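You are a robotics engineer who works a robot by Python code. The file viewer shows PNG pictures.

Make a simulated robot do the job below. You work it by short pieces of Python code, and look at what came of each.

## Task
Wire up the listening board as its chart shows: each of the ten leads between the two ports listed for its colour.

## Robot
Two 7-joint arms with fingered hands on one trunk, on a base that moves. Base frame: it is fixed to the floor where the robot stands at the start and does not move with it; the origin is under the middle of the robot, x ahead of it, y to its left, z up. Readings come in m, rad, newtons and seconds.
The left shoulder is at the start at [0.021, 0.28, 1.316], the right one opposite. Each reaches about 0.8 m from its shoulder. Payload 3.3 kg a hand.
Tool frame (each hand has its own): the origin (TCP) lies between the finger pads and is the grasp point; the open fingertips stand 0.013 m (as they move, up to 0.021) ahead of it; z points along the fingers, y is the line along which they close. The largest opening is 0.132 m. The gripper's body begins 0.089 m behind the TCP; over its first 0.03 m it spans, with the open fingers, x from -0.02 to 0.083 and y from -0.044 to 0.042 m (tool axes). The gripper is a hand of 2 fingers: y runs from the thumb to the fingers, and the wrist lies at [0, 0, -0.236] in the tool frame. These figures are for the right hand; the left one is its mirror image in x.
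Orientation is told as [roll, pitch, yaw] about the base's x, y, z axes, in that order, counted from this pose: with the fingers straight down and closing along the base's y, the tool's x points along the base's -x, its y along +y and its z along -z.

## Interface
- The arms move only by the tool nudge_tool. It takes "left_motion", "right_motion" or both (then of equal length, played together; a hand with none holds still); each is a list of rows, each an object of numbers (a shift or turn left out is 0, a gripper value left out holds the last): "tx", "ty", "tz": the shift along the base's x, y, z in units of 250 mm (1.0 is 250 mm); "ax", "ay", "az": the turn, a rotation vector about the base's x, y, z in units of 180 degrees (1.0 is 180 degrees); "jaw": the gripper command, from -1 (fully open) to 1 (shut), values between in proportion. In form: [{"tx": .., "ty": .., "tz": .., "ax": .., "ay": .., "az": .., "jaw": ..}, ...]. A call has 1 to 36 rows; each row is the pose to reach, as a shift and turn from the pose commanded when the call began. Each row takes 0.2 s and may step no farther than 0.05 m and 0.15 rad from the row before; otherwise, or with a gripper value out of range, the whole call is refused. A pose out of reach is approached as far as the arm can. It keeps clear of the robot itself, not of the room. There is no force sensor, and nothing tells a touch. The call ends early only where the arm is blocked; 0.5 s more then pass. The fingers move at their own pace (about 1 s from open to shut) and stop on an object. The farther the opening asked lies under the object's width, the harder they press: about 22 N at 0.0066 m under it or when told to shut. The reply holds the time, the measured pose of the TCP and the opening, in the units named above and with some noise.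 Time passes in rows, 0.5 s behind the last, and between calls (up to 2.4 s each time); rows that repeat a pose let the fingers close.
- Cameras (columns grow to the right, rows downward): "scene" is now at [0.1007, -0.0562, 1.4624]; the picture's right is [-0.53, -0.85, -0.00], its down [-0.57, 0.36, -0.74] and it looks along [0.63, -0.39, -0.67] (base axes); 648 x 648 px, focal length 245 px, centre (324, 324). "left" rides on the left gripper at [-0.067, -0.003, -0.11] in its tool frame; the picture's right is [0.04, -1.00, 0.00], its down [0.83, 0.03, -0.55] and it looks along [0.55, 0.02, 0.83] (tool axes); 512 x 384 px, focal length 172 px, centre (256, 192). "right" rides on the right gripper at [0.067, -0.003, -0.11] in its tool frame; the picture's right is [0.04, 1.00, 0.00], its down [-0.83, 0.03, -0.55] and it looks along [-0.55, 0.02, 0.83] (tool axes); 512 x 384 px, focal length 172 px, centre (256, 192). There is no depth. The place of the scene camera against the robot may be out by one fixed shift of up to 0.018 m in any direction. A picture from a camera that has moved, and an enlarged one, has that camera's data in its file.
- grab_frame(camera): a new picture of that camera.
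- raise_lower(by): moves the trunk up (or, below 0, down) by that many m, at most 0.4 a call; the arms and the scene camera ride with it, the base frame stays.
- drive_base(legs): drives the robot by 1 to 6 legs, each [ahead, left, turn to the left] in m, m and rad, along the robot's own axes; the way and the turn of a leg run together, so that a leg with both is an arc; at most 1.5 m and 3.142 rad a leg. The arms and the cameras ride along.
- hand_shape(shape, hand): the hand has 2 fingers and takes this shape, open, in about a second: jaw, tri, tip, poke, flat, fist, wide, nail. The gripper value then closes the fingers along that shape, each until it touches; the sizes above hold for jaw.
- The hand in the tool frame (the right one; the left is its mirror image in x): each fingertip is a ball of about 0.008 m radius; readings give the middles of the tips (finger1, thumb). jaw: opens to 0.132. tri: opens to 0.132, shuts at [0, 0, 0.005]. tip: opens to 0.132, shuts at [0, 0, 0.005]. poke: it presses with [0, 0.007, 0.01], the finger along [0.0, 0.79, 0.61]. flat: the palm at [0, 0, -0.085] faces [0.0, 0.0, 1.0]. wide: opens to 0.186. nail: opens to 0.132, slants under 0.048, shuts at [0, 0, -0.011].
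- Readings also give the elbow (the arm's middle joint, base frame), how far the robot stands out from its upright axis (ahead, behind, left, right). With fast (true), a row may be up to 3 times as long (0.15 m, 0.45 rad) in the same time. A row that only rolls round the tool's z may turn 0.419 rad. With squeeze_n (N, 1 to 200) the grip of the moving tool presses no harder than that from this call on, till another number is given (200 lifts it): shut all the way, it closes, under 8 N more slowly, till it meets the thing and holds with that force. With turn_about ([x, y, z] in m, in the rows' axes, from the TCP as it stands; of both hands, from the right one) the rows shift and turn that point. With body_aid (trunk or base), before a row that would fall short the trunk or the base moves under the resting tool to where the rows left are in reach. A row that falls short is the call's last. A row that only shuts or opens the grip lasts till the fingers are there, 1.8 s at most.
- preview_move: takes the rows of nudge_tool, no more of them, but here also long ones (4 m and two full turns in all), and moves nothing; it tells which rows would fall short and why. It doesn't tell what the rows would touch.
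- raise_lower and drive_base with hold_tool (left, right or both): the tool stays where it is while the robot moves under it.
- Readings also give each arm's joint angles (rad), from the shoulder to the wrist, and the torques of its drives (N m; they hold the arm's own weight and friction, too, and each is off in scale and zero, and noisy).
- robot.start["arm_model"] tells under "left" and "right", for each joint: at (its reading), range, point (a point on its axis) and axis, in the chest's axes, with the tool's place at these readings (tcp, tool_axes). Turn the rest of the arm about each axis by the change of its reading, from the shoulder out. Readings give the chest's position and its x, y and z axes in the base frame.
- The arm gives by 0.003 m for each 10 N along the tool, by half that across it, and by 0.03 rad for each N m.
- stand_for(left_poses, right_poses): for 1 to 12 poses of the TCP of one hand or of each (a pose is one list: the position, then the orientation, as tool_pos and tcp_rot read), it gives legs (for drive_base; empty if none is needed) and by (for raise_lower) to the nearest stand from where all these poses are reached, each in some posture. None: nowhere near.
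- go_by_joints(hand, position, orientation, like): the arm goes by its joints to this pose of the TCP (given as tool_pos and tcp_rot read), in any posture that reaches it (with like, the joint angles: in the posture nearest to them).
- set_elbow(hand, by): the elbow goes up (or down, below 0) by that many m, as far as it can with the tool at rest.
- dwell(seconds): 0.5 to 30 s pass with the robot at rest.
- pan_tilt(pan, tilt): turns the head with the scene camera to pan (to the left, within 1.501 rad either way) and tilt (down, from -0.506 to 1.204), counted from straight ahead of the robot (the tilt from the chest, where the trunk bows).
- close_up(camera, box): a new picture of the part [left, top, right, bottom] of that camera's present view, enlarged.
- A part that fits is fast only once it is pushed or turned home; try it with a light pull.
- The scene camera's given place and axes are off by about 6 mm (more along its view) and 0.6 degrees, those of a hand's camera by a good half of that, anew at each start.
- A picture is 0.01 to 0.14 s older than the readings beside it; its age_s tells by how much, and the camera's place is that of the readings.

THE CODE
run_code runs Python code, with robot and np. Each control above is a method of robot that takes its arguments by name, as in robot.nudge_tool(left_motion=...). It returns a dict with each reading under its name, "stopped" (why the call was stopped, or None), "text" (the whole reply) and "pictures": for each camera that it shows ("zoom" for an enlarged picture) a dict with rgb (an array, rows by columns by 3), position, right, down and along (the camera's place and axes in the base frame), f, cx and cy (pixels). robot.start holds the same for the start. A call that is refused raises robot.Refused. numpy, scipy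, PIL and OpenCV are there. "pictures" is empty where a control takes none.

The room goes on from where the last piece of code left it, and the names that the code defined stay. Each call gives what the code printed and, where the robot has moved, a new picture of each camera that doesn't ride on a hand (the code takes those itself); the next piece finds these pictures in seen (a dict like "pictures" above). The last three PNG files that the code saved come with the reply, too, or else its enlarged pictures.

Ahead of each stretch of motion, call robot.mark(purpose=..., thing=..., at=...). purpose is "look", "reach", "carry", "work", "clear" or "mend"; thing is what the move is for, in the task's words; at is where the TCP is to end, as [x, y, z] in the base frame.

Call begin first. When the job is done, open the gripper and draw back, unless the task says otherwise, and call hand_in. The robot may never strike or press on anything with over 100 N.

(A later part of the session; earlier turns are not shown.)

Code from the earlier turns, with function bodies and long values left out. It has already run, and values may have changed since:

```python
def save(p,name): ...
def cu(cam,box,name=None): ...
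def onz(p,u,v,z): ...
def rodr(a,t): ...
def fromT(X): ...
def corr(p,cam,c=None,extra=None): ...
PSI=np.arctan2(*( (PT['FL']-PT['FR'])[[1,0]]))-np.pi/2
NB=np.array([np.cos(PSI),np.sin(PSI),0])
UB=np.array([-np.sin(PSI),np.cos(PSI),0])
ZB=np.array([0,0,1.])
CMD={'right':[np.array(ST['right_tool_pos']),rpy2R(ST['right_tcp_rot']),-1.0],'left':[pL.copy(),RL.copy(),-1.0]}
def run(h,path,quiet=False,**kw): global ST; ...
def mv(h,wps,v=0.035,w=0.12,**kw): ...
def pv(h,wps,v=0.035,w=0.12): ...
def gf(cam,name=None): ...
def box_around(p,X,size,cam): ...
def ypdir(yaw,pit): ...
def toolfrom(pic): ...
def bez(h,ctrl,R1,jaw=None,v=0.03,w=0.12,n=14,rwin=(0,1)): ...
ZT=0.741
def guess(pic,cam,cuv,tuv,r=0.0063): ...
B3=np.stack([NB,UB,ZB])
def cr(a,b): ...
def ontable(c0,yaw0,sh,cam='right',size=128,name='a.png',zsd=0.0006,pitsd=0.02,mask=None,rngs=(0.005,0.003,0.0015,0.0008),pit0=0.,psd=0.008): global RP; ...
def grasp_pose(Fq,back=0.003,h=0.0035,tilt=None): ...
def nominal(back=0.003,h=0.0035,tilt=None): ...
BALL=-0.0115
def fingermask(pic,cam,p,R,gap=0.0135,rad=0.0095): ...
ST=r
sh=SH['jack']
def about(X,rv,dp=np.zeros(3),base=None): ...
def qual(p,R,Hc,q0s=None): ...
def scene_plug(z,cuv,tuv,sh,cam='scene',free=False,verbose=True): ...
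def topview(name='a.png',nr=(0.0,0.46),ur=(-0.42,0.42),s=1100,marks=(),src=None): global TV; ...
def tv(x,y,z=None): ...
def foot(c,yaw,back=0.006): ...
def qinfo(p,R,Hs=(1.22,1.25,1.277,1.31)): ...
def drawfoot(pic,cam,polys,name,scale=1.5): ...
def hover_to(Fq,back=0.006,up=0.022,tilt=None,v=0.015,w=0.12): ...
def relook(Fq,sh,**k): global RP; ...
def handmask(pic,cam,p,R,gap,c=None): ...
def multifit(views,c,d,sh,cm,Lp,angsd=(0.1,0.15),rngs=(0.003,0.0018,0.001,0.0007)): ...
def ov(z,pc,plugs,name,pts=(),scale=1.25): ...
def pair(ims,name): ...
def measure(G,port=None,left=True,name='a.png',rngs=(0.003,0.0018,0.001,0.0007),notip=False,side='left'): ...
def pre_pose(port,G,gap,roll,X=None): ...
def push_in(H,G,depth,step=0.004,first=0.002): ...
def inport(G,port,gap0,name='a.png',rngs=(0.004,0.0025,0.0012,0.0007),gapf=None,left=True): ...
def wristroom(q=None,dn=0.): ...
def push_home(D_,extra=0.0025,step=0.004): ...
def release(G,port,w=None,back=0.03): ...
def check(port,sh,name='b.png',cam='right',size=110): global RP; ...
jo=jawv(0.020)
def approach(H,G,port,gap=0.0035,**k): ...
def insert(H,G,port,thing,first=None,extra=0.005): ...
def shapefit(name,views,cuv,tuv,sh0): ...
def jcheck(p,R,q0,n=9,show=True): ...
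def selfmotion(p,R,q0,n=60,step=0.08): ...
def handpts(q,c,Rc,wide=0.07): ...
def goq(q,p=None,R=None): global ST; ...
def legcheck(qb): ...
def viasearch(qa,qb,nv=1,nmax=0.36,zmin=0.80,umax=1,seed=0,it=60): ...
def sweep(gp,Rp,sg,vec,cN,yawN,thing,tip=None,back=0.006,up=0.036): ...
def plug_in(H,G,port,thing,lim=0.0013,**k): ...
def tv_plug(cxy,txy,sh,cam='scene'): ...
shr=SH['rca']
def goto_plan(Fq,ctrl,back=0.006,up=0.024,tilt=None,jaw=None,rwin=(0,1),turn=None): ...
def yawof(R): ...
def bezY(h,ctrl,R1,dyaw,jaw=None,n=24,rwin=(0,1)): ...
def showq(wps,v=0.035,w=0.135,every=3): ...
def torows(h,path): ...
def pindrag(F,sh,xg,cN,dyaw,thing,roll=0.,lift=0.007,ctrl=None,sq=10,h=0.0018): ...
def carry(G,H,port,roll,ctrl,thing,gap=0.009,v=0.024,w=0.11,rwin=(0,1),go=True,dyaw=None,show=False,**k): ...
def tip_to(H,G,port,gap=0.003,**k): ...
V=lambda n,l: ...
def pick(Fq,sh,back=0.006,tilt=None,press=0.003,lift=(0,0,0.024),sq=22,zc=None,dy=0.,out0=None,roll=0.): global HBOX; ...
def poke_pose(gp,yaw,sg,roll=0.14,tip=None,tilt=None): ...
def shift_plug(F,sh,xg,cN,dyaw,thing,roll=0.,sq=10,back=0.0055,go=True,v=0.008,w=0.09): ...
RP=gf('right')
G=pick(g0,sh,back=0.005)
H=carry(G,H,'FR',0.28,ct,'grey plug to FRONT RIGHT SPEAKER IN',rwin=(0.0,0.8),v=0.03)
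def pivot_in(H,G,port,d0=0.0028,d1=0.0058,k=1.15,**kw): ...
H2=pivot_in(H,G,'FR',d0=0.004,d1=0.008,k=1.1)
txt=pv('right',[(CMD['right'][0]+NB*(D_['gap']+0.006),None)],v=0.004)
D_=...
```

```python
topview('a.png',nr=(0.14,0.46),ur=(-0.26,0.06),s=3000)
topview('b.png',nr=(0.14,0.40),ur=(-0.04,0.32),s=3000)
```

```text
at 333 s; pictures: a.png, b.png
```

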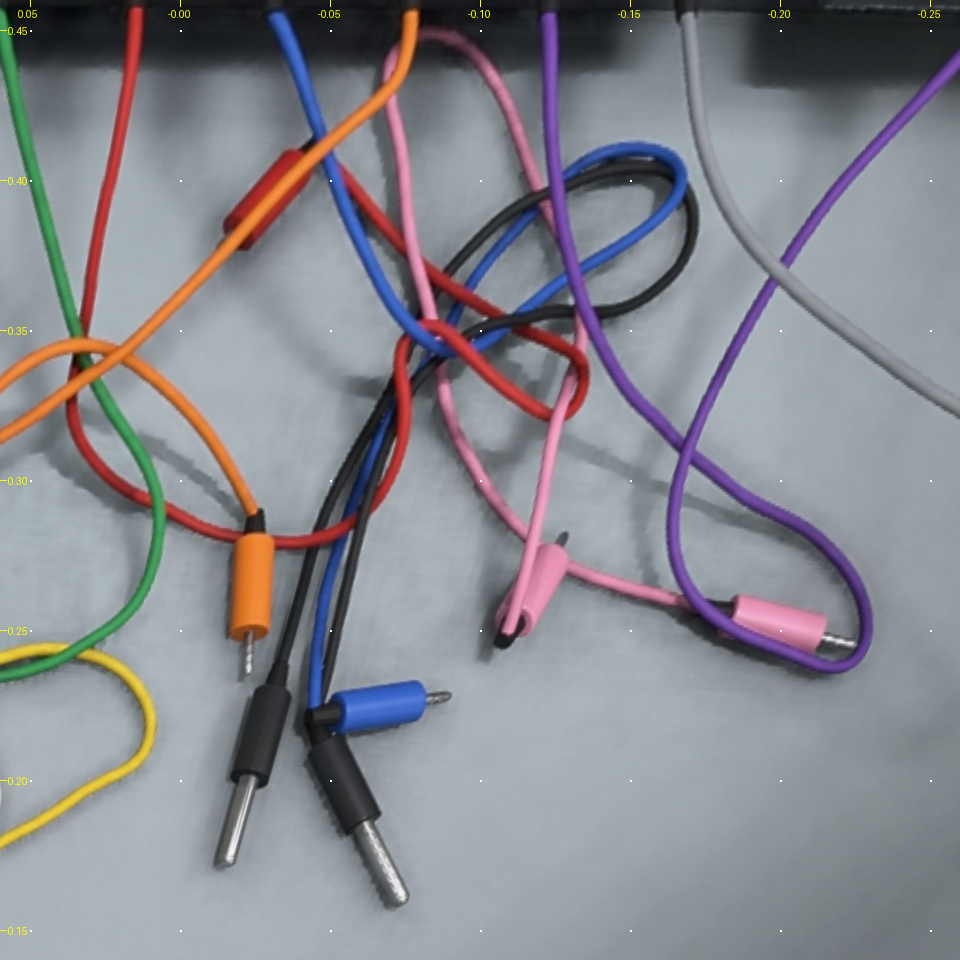

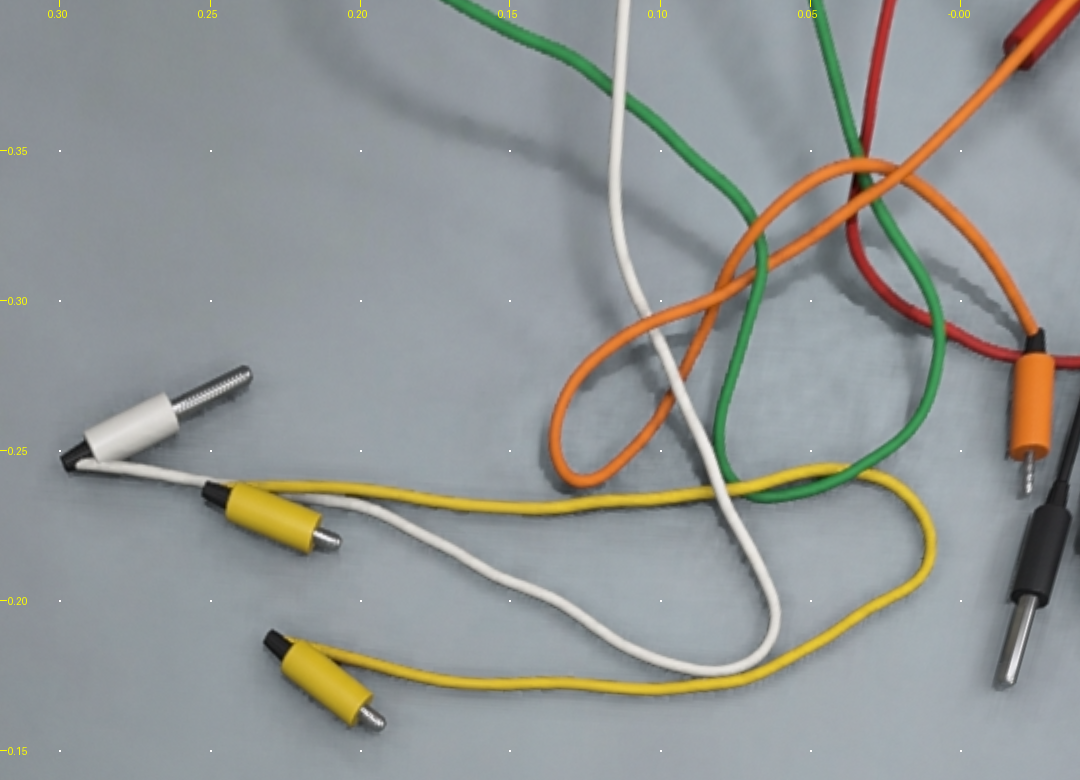

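```python
topview('a.png',nr=(0.14,0.46),ur=(-0.26,0.06),s=3000)
kB=tv_plug((346,783),(402,900),sh);kA=tv_plug((260,735),(224,862),sh);b0=tv_plug((378,706),(448,696),shr)
tcp,Rg=grasp_pose(kB,back=-0.008,h=0.0015);hov=tcp-Rg[:,2]*0.024;p0=CMD['right'][0]
dy_=(kB['yaw']-PSI)%(2*np.pi)
wps=bezY('right',[p0-NB*0.11+UB*0.05,hov+ZB*0.18,hov],Rg,dy_,jaw=jo)
showq(wps+[(tcp,Rg)],w=0.14);print(pv('right',wps+[(tcp,Rg)],v=0.035,w=0.14))
```

```text
plug T [ 0.1979 -0.0542  0.7473] yaw-board -2.687 pit 0.007 inl 31 37 51
plug T [ 0.2139 -0.0264  0.7473] yaw-board 2.845 pit 0.010 inl 28 45 51
plug T [ 0.2237 -0.0647  0.7473] yaw-board -1.394 pit -0.038 inl 37 48 53
0 [ 0.344 -0.215  1.04 ] [ 1.58  1.49 -1.59  0.99 -1.39  0.29 -0.02] 0.0000 max n 0.361 min z 1.021
3 [ 0.31  -0.195  1.035] [ 1.81  1.51 -1.87  1.12 -1.44  0.33 -0.33] 0.0000 max n 0.341 min z 1.018
6 [ 0.28  -0.172  1.022] [ 1.94  1.51 -2.05  1.28 -1.44  0.33 -0.6 ] 0.0000 max n 0.333 min z 1.007
9 [ 0.255 -0.148  1.002] [ 1.63  1.5  -1.79  1.43 -1.42  0.28 -0.85] 0.0000 max n 0.321 min z 0.989
12 [ 0.234 -0.123  0.975] [ 1.42  1.45 -1.66  1.55 -1.37  0.22 -1.1 ] 0.0000 max n 0.303 min z 0.964
15 [ 0.218 -0.101  0.94 ] [ 1.27  1.38 -1.62  1.62 -1.3   0.13 -1.38] 0.0000 max n 0.278 min z 0.932
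18 [ 0.206 -0.081  0.899] [ 1.16  1.27 -1.63  1.62 -1.23  0.03 -1.69] 0.0000 max n 0.291 min z 0.893
21 [ 0.198 -0.067  0.851] [ 1.07  1.14 -1.67  1.54 -1.13 -0.05 -2.06] 0.0000 max n 0.296 min z 0.848
24 [ 0.194 -0.058  0.797] [ 0.99  0.99 -1.75  1.38 -1.01 -0.08 -2.47] 0.0000 max n 0.291 min z 0.795
27 [ 0.189 -0.059  0.737] [ 0.91  0.83 -1.87  1.14 -0.84 -0.03 -2.74] 0.0000 max n 0.278 min z 0.737
27 [ 0.189 -0.059  0.737] [ 0.91  0.83 -1.87  1.14 -0.84 -0.03 -2.74] 0.0000 max n 0.278 min z 0.737
every row is in reach
right fingertips at the last pose, as now bent (base frame): [[0.471, -0.479, 0.748], [0.469, -0.441, 0.749]]
at 333 s; pictures: scene, a.png
```

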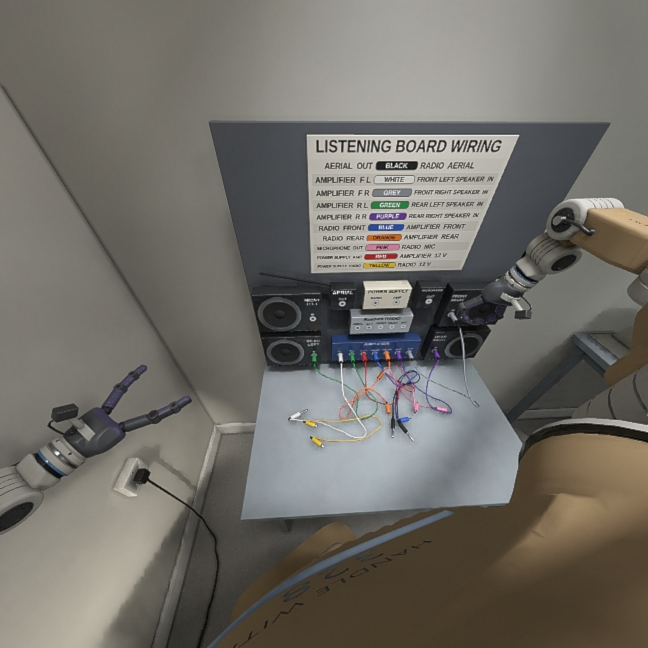

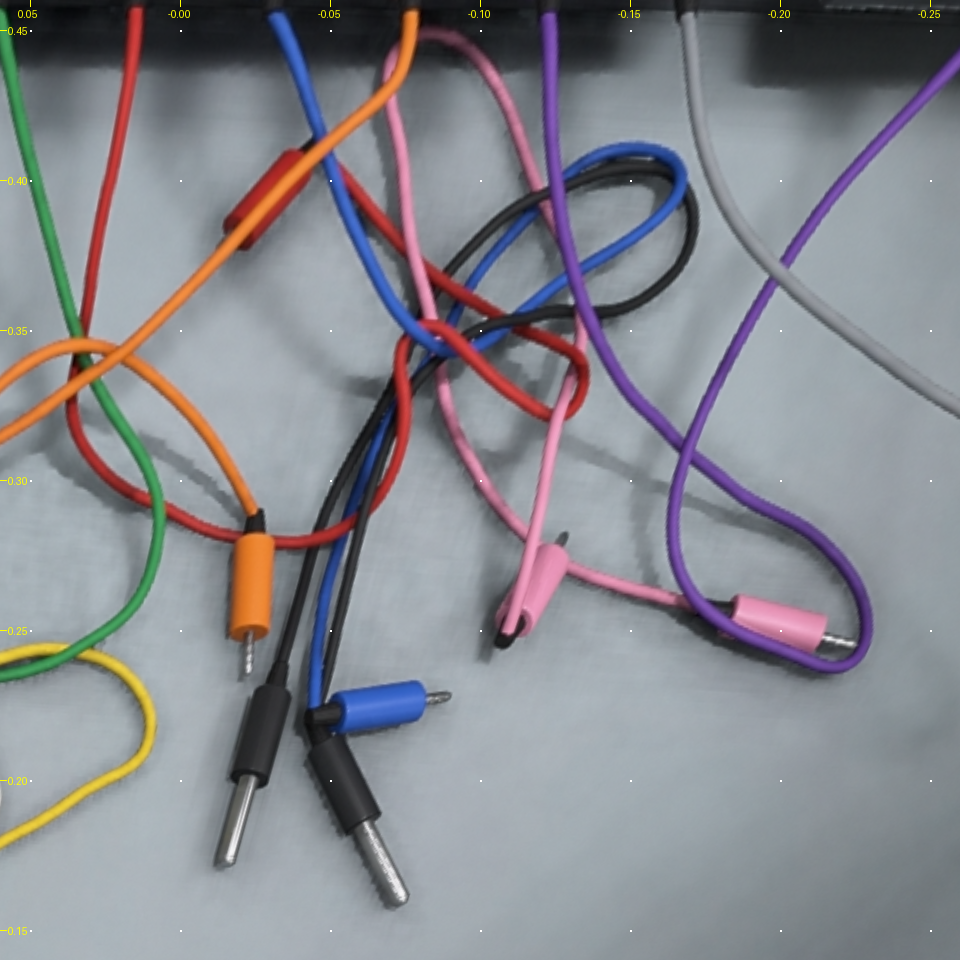

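```python
robot.mark(purpose='reach',thing='black plug',at=tcp.tolist())
r=mv('right',wps,v=0.035,w=0.14)
kB=relook(kB,sh);drawfoot(RP,'right',[foot(kB['c'],kB['yaw'],back=-0.008)],'b.png',2)
```

```text
t 338.8 n 27 T [ 0.1904 -0.0577  0.7631] err mm [-2.6 -0.   2. ] rot [-0.001  0.003 -0.004] gap 0.021 q [ 1.17  0.84 -2.25  1.33 -0.71  0.04 -2.53]
plug T [ 0.1975 -0.0557  0.7466] yaw-board -2.685 pit 0.026 inl 37 46 53
at 339 s; pictures: scene, a.png, b.png
```

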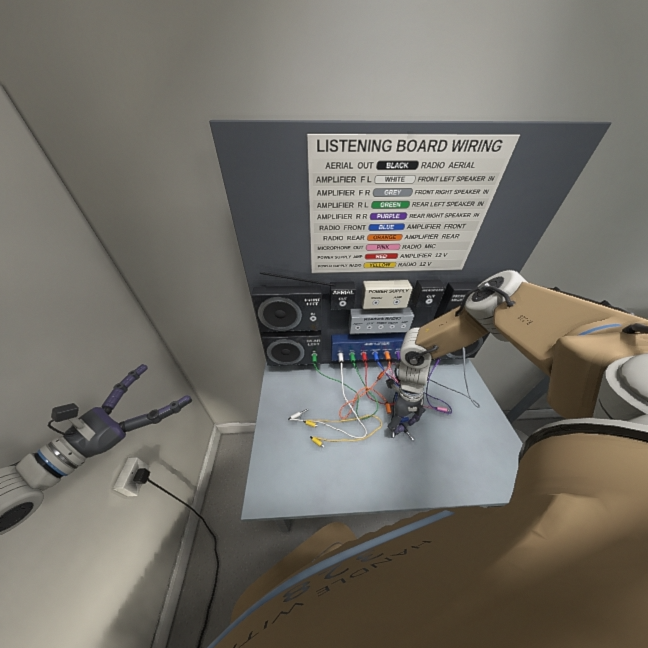

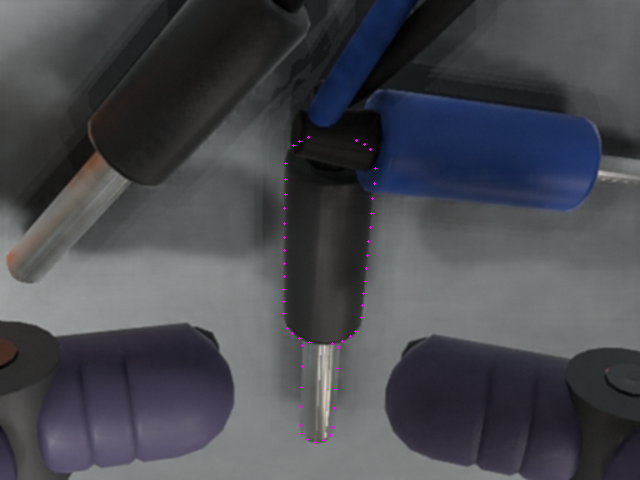

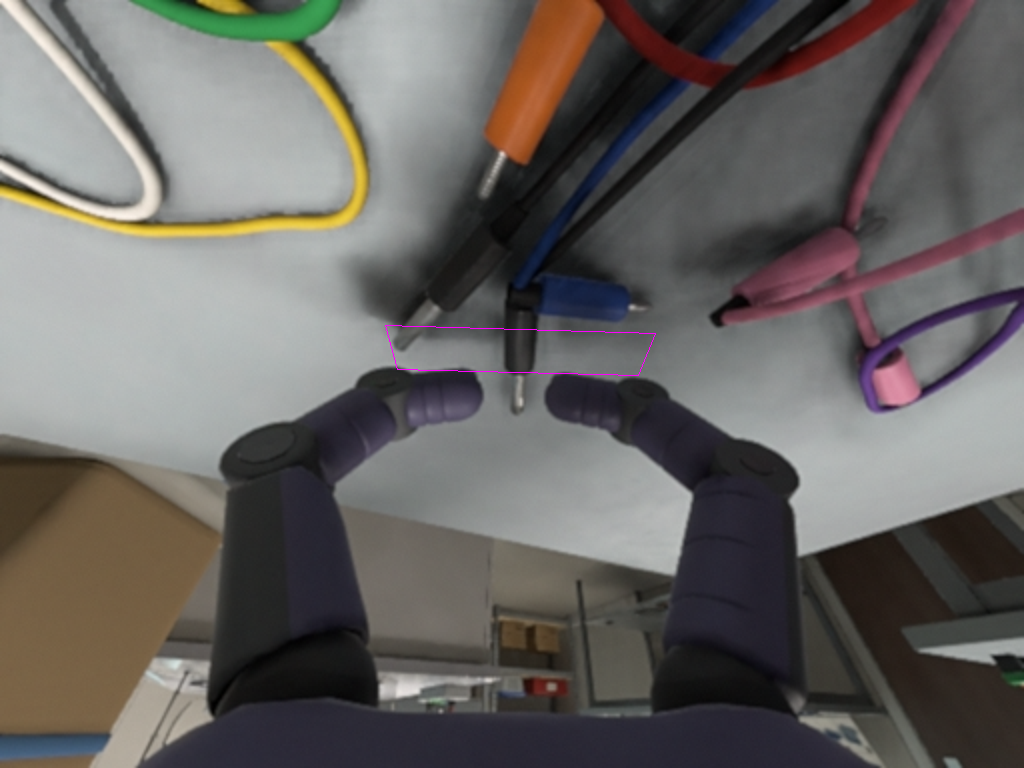

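```python
cN=fromT((0.09,-0.05,ZT))
F=shift_plug(kB,sh,0.007,cN,-0.58,'black plug',sq=16,v=0.013,w=0.1)
kB=relook(F,sh);drawfoot(RP,'right',[foot(kB['c'],kB['yaw'])],'b.png',2)
```

```text
every row is in reach
t 341.0 n 7 T [ 0.1904 -0.0603  0.7356] err mm [-1.3  0.2 -0.1] rot [-0.003  0.002  0.004] gap 0.012 q [ 1.08  0.78 -2.26  1.21 -0.65  0.08 -2.55]
t 345.7 n 15 T [ 0.0966 -0.051   0.748 ] err mm [ 0.7 -0.7  0.3] rot [ 0.001  0.    -0.002] gap 0.0203 q [ 0.93  1.01 -2.08  1.62 -0.58 -0.19 -2.  ]
plug T [ 0.088  -0.0491  0.7478] yaw-board 3.065 pit 0.008 inl 8 8 53
at 346 s; pictures: scene, a.png, b.png
```

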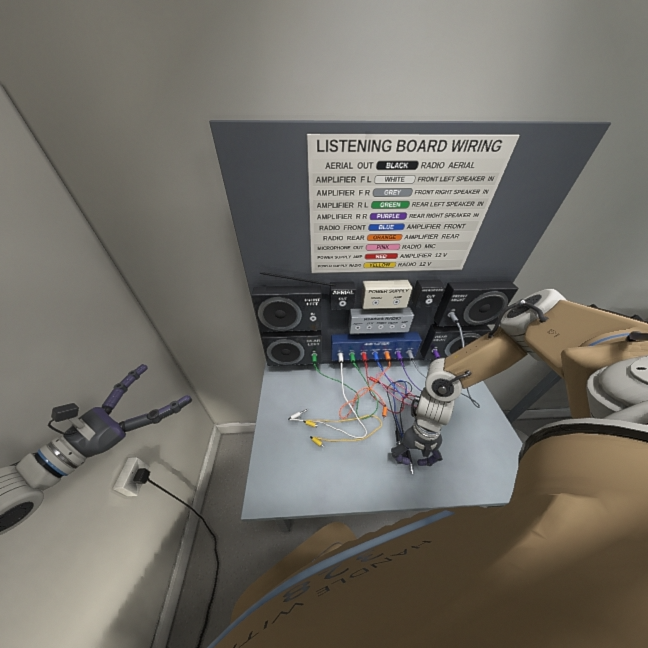

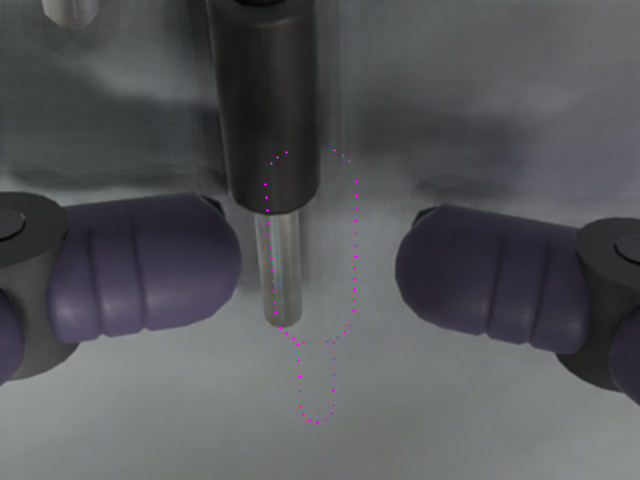

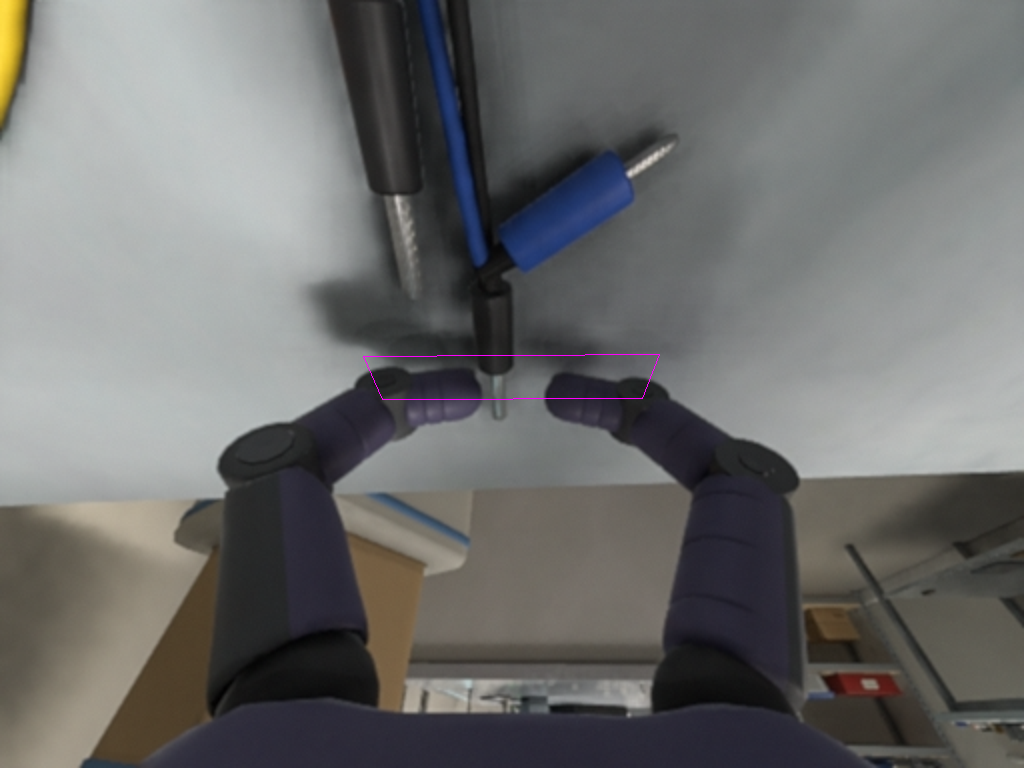

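```python
p,R=toolfrom(RP)
g=guess(RP,'right',(493/2,325/2),(500/2,418/2));kB=ontable(g[0],g[1],sh,mask=lambda zz:fingermask(zz,'right',p,R,gap=0.018),zsd=0.0008,pitsd=0.02,rngs=(0.003,0.0015,0.0008))
dA=ypdir(kB['yaw'],0);pc=corr(RP,'right')
for nm,uv,zz in (('kA tip',(412/2,292/2),0.005),('blue corner',(524/2,270/2),0.007)):
    X=onz(pc,*uv,ZT+zz)-kB['c'];print(nm,X@dA*1000,X@cr(ZB,dA)*1000)
drawfoot(RP,'right',[foot(kB['c'],kB['yaw'],back=0.004)],'b.png',2)
topview('c.png')
```

```text
plug T [ 0.1158 -0.0462  0.7472] yaw-board 3.065 pit 0.028 inl 34 50 53
kA tip -12.595357197009932 -23.439566331142316
blue corner -20.115783820391805 9.585938390568653
at 346 s; pictures: a.png, b.png, c.png
```

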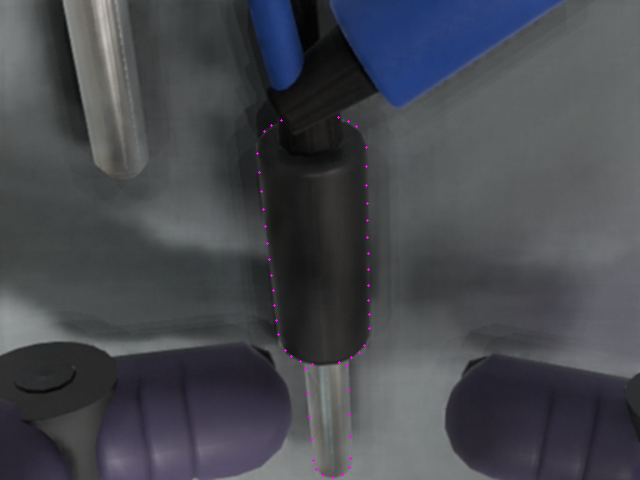

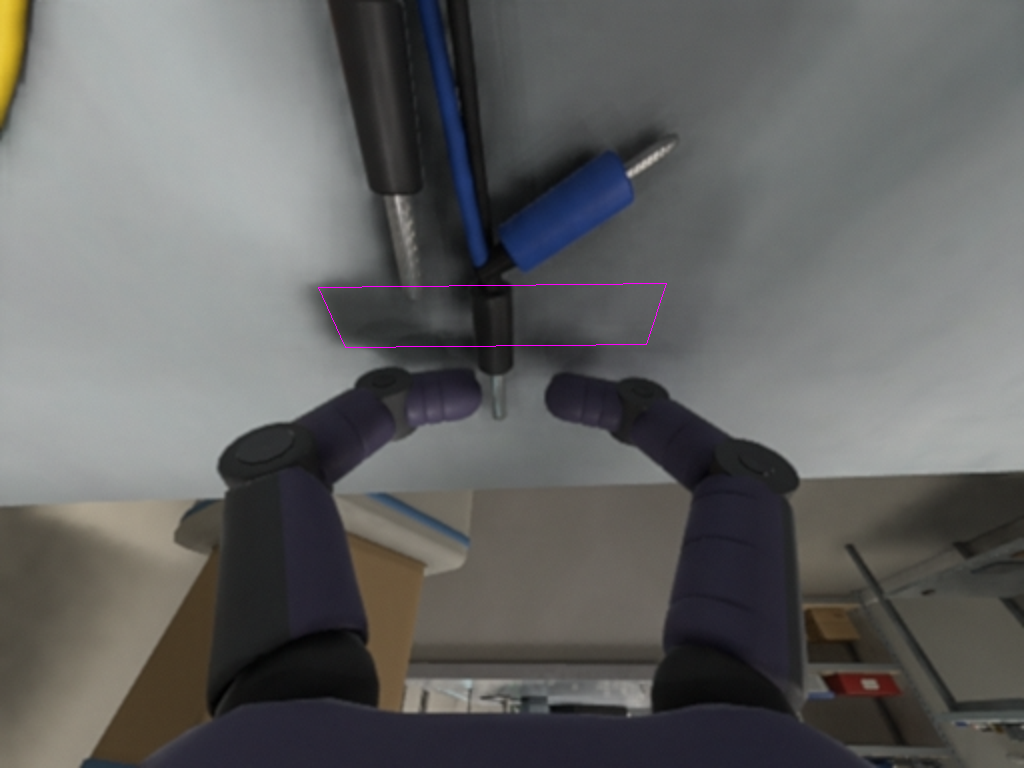

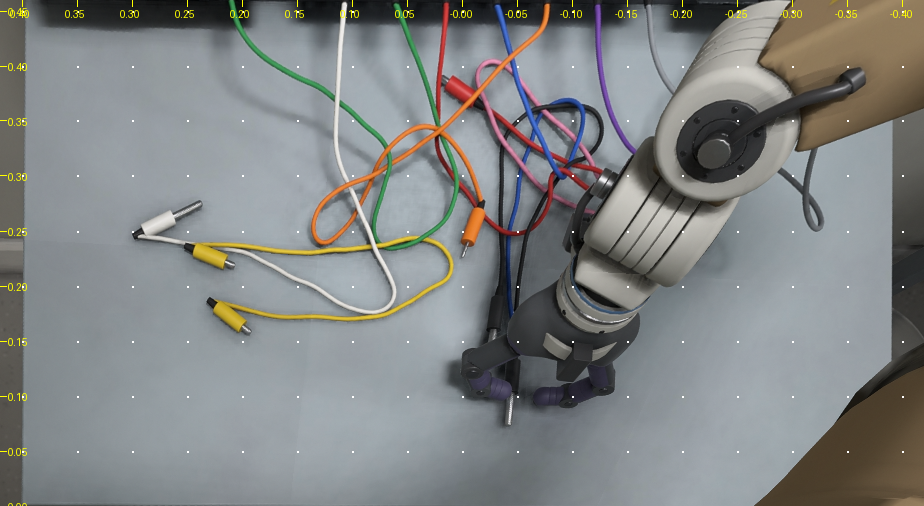

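```python
r=hover_to(kB,back=0.0045,up=0.018,tilt=np.radians(13),v=0.012)
kB=relook(kB,sh)
```

```text
t 346.8 n 3 T [ 0.1238 -0.048   0.7541] err mm [ 0.6 -1.5  0.8] rot [ 0.001  0.001 -0.003] gap 0.0203 q [ 0.99  0.98 -2.07  1.52 -0.66 -0.07 -2.05]
plug T [ 0.1166 -0.0466  0.7454] yaw-board 3.066 pit 0.021 inl 44 47 53
at 347 s; pictures: scene, a.png
```

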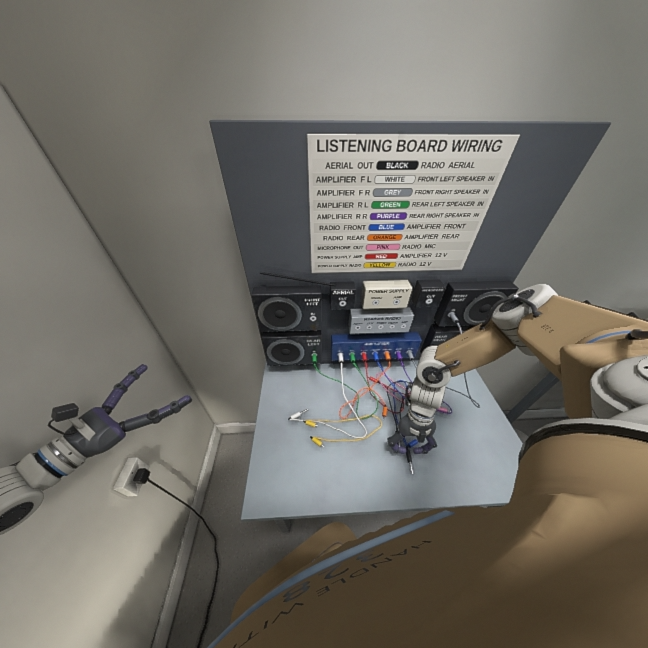

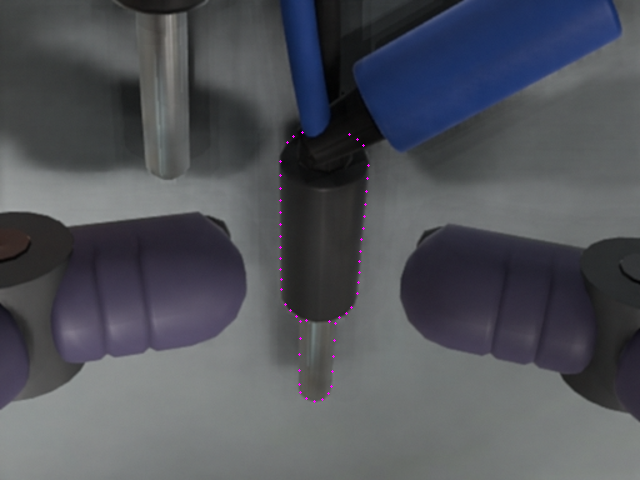

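```python
G=pick(kB,sh,back=0.005,tilt=np.radians(13),zc=0.7473,lift=(0,0,0.03))
H=measure(G,left=False,name='b.png');save(gf('right'),'a.png')
```

```text
t 349.0 n 7 T [ 0.1207 -0.0454  0.7347] err mm [1.8 0.4 0.3] rot [0.004 0.001 0.006] gap 0.0115 q [ 0.94  0.93 -2.08  1.44 -0.62 -0.05 -2.07]
t 350.2 n 4 T [ 0.12   -0.0464  0.7648] err mm [ 0.8 -0.3  0.4] rot [ 0.002 -0.001  0.004] gap 0.0087 q [ 1.01  1.   -2.07  1.57 -0.69 -0.09 -2.05]
out 3.3 along 3.4 y -0.6 tilt 10.8 yaw -0.7 inl ['35/36'] offs []
at 350 s; pictures: scene, c.png, b.png, a.png
```

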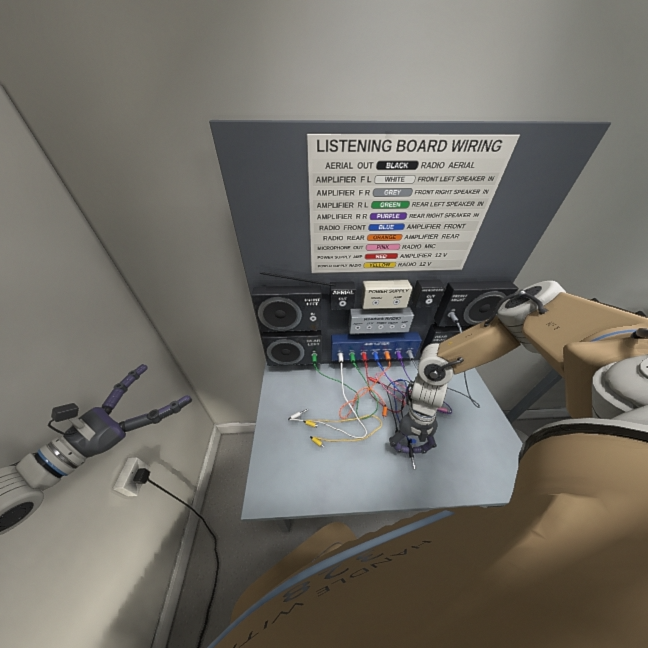

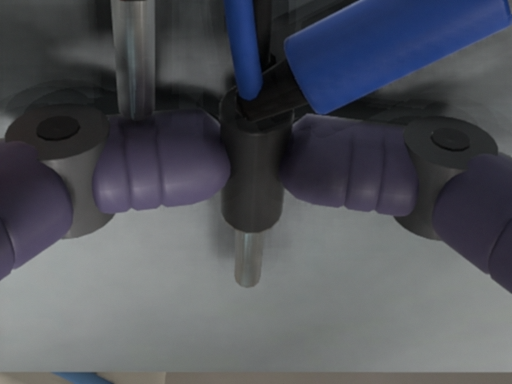

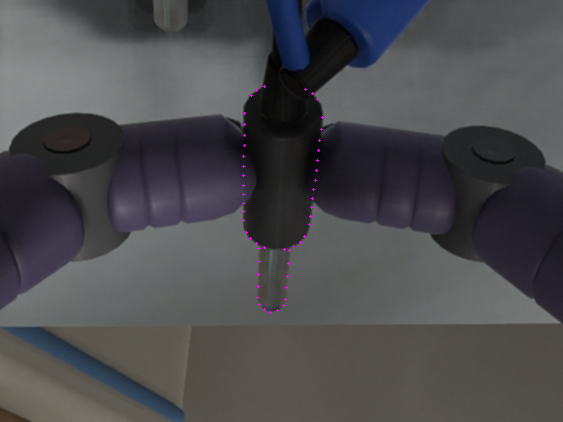

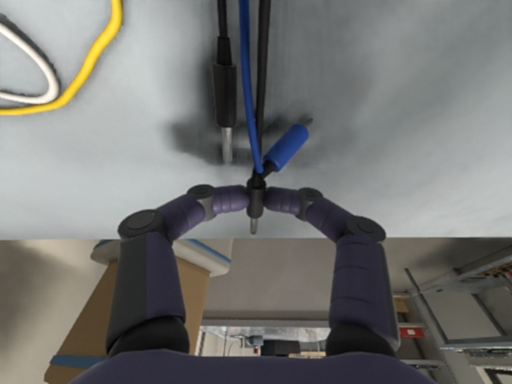

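```python
pi,Ri=pre_pose('rAER',G,-0.028,0.55)
robot.mark(purpose='carry',thing='black plug to RADIO AERIAL',at=pi.tolist())
p0,R0_,_=CMD['right'];pm=fromT((0.14,0.02,0.79));Rm=rodr(ZB,-1.3)@R0_
r=mv('right',bez('right',[fromT((0.115,-0.01,0.775)),pm],Rm),v=0.014,w=0.135)
G['along'],G['out']=0.004,0.003;H=measure(G,left=False,name='b.png');save(gf('right'),'a.png')
Zl=cu('left',box_around(corr(gf('left'),'left'),pm-UB*0.03,128,'left'));save(Zl,'c.png')
```

```text
t 352.8 n 11 T [0.141  0.0177 0.7895] err mm [ 0.  -2.5 -0.5] rot [ 0.005  0.004 -0.002] gap 0.0086 q [ 0.86  1.12 -1.82  1.78 -0.54 -0.29 -0.83]
out 3.4 along 3.1 y -0.6 tilt 8.4 yaw 1.2 inl ['37/38'] offs []
at 353 s; pictures: scene, b.png, a.png, c.png
```

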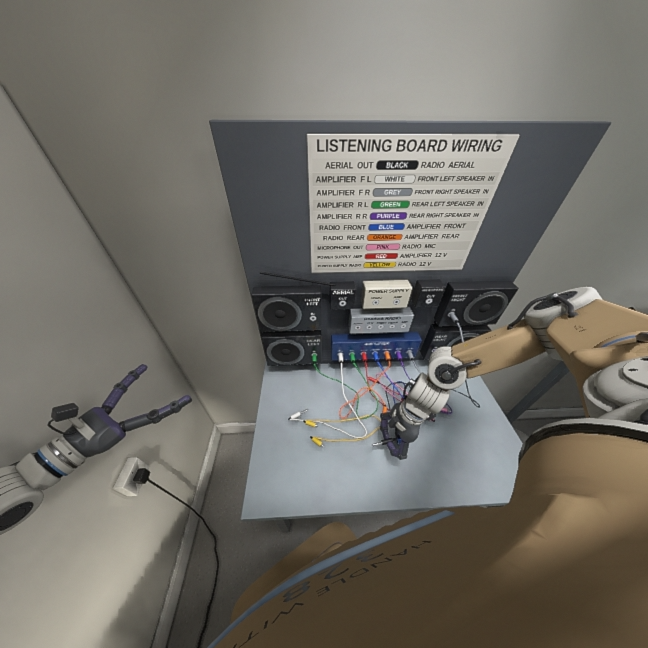

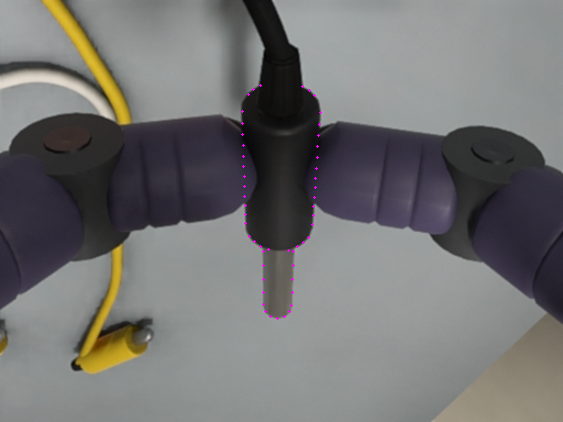

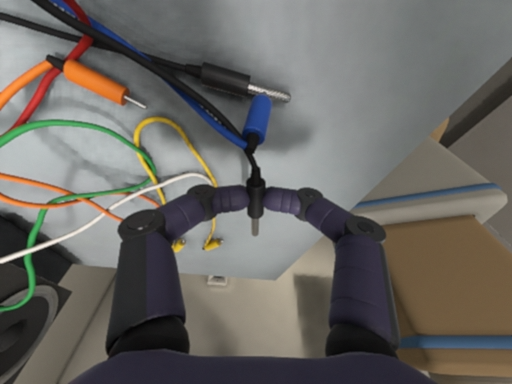

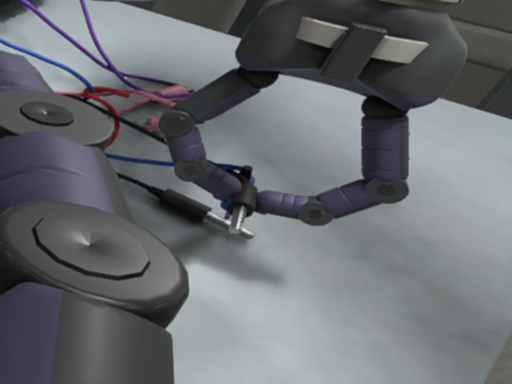

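```python
G['hd']=nominal(tilt=np.radians(10))[1];G['hc']=np.array([0,0,BALL])+G['hd']*0.0035+np.array([G['hd'][2],0,-G['hd'][0]])*0.0035
hd0,hc0=H['hd'],H['hc']
def carry2(G,H,port,roll,ctrl,thing,tilt=10,gap=0.011,v=0.022,w=0.11,rwin=(0,1),dyaw=None,go=True,show=False,**k):
    """as carry, but the hand ends at a set lean whatever the plug's tilt in the pinch"""
    Gq=dict(sh=G['sh'],hd=nominal(tilt=np.radians(tilt))[1]);Gq['hc']=np.array([0,0,BALL])+Gq['hd']*H['along']+np.array([Gq['hd'][2],0,-Gq['hd'][0]])*(H['out']+0.0005)
    pi,Ri=pre_pose(port,Gq,gap,roll);pi=pi+Ri[:,2]*0.5*max(0,np.radians(tilt)-H['tilt'])*0.05;p0=CMD['right'][0];C=[f(p0,pi) for f in ctrl]+[pi]
    wps=bez('right',C,Ri,rwin=rwin,n=20) if dyaw is None else bezY('right',C,Ri,dyaw,rwin=rwin)
    home=pi+NB*(gap+G['sh'][3]+0.005)
    if show:showq(wps,v,w)
    txt=pv('right',wps+[(home,Ri)],v=v,w=w).split('\n')[0];print(txt)
    if not go or 'every row' not in txt:return None
    robot.mark(purpose='carry',thing=thing,at=home.tolist())
    r=mv('right',wps,v=v,w=w);print('wrist room at home',wristroom(dn=gap+G['sh'][3]))
    G['hd'],G['hc']=H['hd'],H['hc'];G['along'],G['out']=H['along'],H['out'];G['sa'],G['so']=0.0008,0.0006
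    return measure(G,port,rngs=(0.005,0.003,0.0018,0.001,0.0007),**k)
ct=[lambda p,q:fromT((0.20,0.0,0.85)),lambda p,q:fromT((0.25,0.0,0.94)),lambda p,q:q-NB*0.07+UB*0.01+ZB*0.005,lambda p,q:q-NB*0.04+UB*0.005]
Hn=carry2(G,H,'rAER',0.55,ct,'black plug to RADIO AERIAL',rwin=(0.1,0.85),show=True)
```

```text
0 [0.147 0.018 0.798] [ 0.83  1.14 -1.72  1.77 -0.61 -0.27 -0.85] 0.0000 max n 0.216 min z 0.798
3 [0.187 0.011 0.844] [ 0.81  1.23 -1.47  1.77 -0.8  -0.14 -0.73] 0.0000 max n 0.257 min z 0.841
6 [0.222 0.018 0.887] [ 0.82  1.27 -1.31  1.73 -0.91 -0.   -0.45] 0.0000 max n 0.289 min z 0.877
9 [0.254 0.034 0.92 ] [ 0.85  1.27 -1.21  1.68 -0.96  0.07 -0.15] 0.0000 max n 0.311 min z 0.903
12 [0.282 0.053 0.943] [ 0.88  1.25 -1.15  1.64 -0.96  0.1   0.16] 0.0000 max n 0.324 min z 0.918
15 [0.309 0.07  0.955] [ 0.88  1.23 -1.11  1.61 -0.93  0.08  0.47] 0.0000 max n 0.331 min z 0.924
18 [0.334 0.078 0.96 ] [ 0.86  1.21 -1.08  1.58 -0.87  0.03  0.77] 0.0000 max n 0.349 min z 0.923
20 [0.364 0.076 0.96 ] [ 0.93  1.14 -1.1   1.41 -0.92  0.08  0.71] 0.0000 max n 0.379 min z 0.923
every row is in reach
t 357.7 n 21 T [0.3639 0.0764 0.959 ] err mm [ 0.1 -0.1 -0.7] rot [ 0.002 -0.001 -0.002] gap 0.007 q [ 1.13  1.18 -1.42  1.46 -0.77  0.14  0.81]
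wrist room at home [ 4. 18.]
out 4.1 along 2.7 y 0.0 tilt 3.9 yaw 1.9 inl ['30/33', '32/42'] offs [0.  0.1]
   ring 39 [-1.1  1. ] ringL 48 [2.3 0.4] dir [-0.029  0.108] tip [-10.7  -1.3   2.9]
at 358 s; pictures: scene, a.png
```

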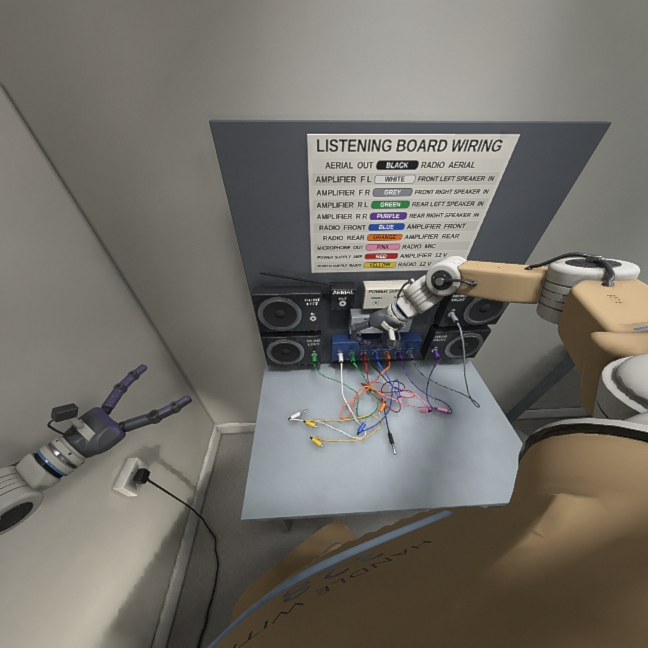

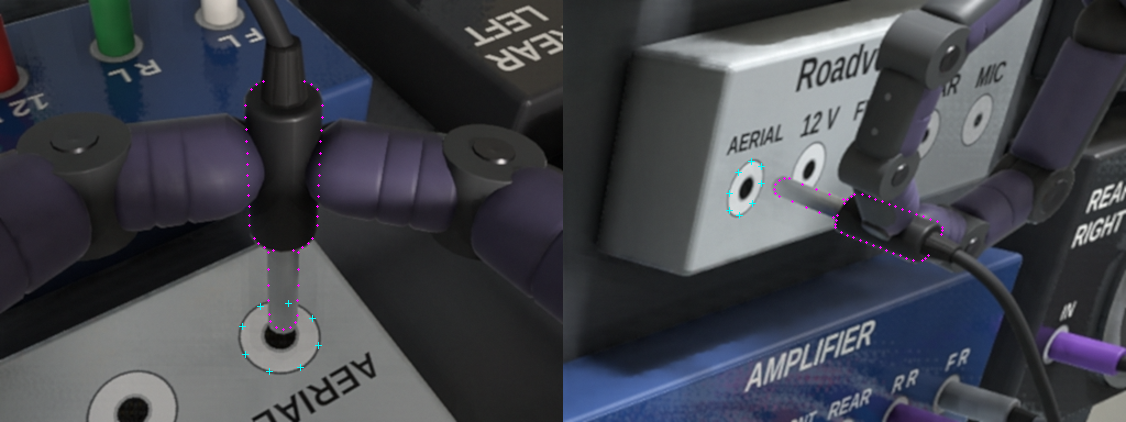

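```python
def tip_to(H,G,port,gap=0.003,lean=0.,**k):
    """bring the tip before the hole; take the sideways skew out by turning the hand, and lean it back by lean"""
    sh=G['sh'];off=H['p']-CMD['right'][0];tip=H['c']+H['d']*(sh[1]/2+sh[3]);e=H['e'];y=H['R'][:,1]
    yp=y-NB*(y@NB);yp/=np.linalg.norm(yp);sk=H['d']@yp;rv=cr(yp,NB)*sk-y*lean
    a,Ra=about(tip-off,rv,B3.T@np.array([-gap-e[0],-e[1],-e[2]]))
    r=mv('right',[(a,Ra)],v=0.004,w=0.04);G['along'],G['out']=H['along'],H['out']
    return measure(G,port,**k)
R0_=CMD['right'][1];t_=(rodr(R0_[:,1],-0.02)@R0_).T@NB;print('lean test',np.degrees(np.arctan2(t_[2],-t_[0])),np.degrees(np.arctan2((R0_.T@NB)[2],-(R0_.T@NB)[0])))
```

```text
lean test 11.145915590261652 10.000000000000004
at 358 s; pictures: none, as the robot has not moved
```

```python
robot.mark(purpose='work',thing='black plug into RADIO AERIAL',at=(CMD['right'][0]+NB*0.039).tolist())
H=tip_to(Hn,G,'rAER',gap=0.003,lean=0.012)
```

```text
t 359.1 n 3 T [0.3706 0.0792 0.9559] err mm [-0.9  0.3 -1.2] rot [ 0.001 -0.004 -0.003] gap 0.007 q [ 1.12  1.16 -1.42  1.44 -0.77  0.12  0.83]
out 4.6 along 3.0 y 0.0 tilt 3.4 yaw 1.9 inl ['25/30', '33/40'] offs [ 0.2 -0.1]
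   ring 39 [0.2 0.5] ringL 43 [2.1 0.4] dir [-0.067  0.113] tip [-3.5 -0.8  0.3]
at 359 s; pictures: scene, a.png
```

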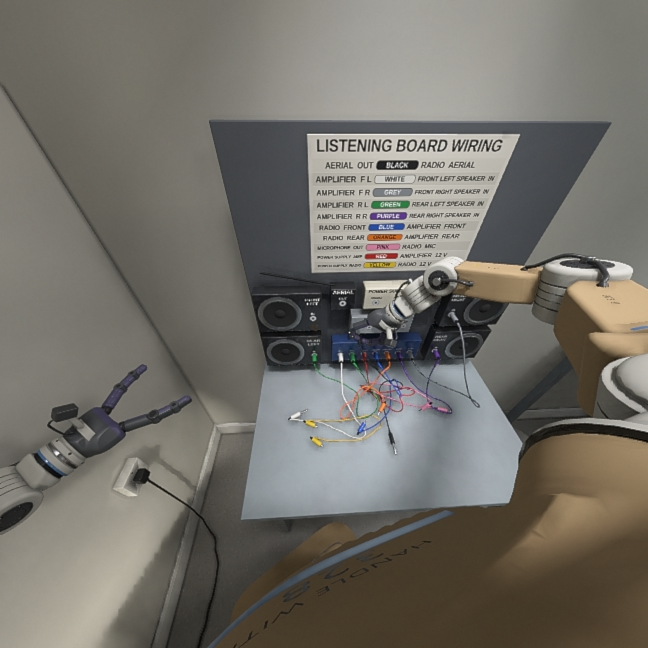

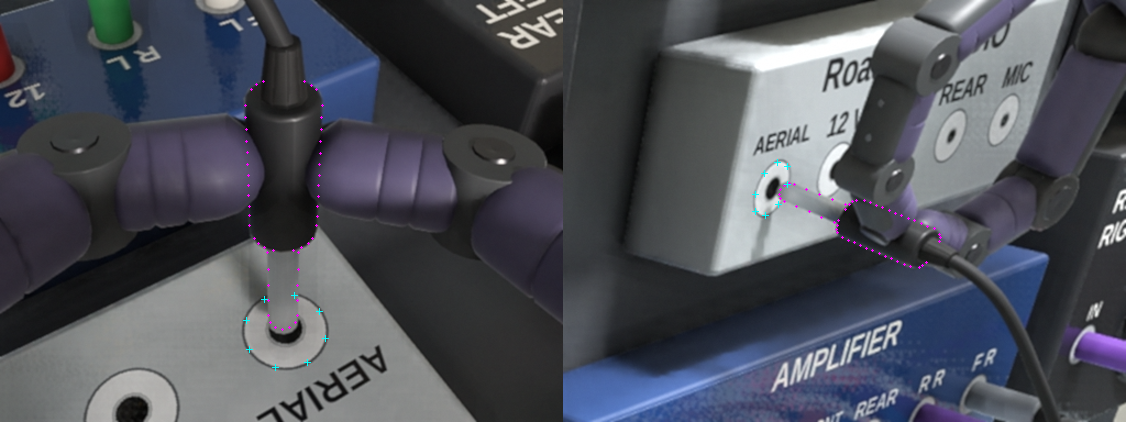

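```python
print(ST['right_joint torques'])
H2=pivot_in(H,G,'rAER',d0=0.004,d1=0.008,k=1.12)
```

```text
[9.1, 5.36, 5.9, 0.95, 0.98, 0.1, 0.1]
t 363.8 n 6 T [0.3823 0.0759 0.9613] err mm [-1.  -0.2 -1.4] rot [ 0.001 -0.004 -0.003] gap 0.0072 q [ 1.15  1.14 -1.42  1.37 -0.8   0.16  0.8 ]
torques [10.06, 4.99, 5.95, 0.14, 0.96, 0.07, 0.09]
out 5.0 along 3.6 y -0.3 tilt 10.9 yaw 1.4 inl ['17/19', '28/30'] offs [0.3 0. ]
   ring 37 [-0.4 -0.5] ringL 33 [2.  0.3] dir [-0.007 -0.004] tip [ 8.1 -0.   0.4]
at 364 s; pictures: scene, a.png
```

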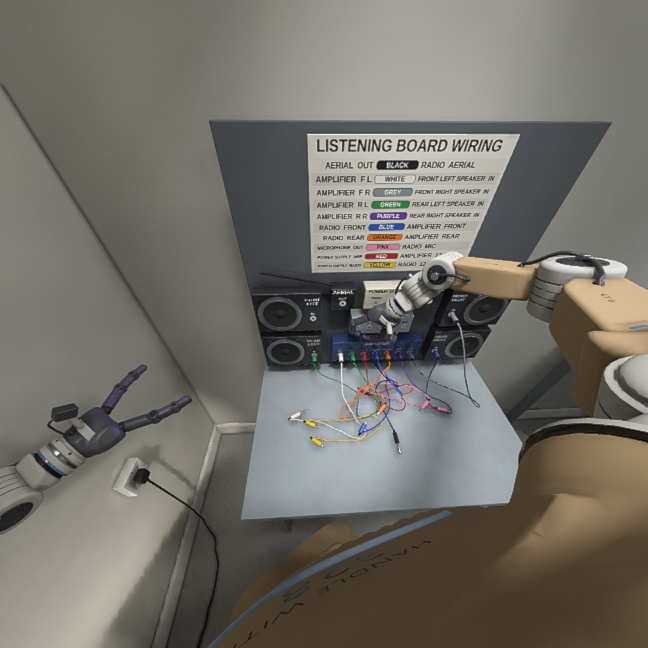

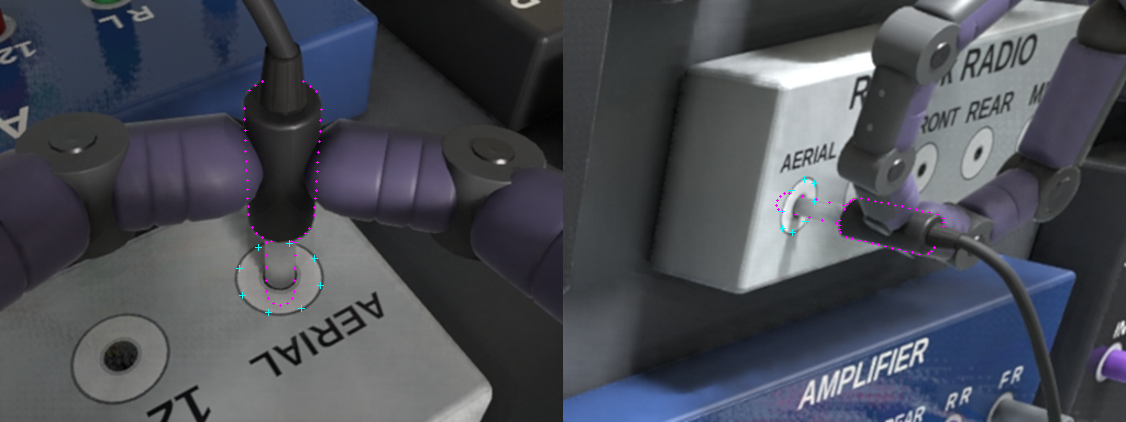

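```python
D_=dict(gap=sh[3]-H2['e'][0])
push_home(D_,extra=0.0065);D_=inport(G,'rAER',0.0,name='b.png',rngs=(0.003,0.002,0.001,0.0007));print(wristroom())
```

```text
t 365.5 n 7 T [0.4047 0.0762 0.9629] err mm [-4.9  1.9  0.2] rot [0.004 0.008 0.002] gap 0.0068 q [ 1.2   1.05 -1.44  1.18 -0.85  0.23  0.73]
torques [14.74, 5.0, 8.16, -1.98, 3.49, -1.27, 0.08]
rAER gap -0.1 mm port off [ 0.6 -0.3] inl body 16/21 ring 18/22
   in hand: out 4.0 along 1.2 y -0.8 tilt 10.2
   side: rAER gap -0.8 mm port off [1.3 0.2] inl body 26/27 ring 9/15
[ 2. 22.]
at 366 s; pictures: scene, b.png
```

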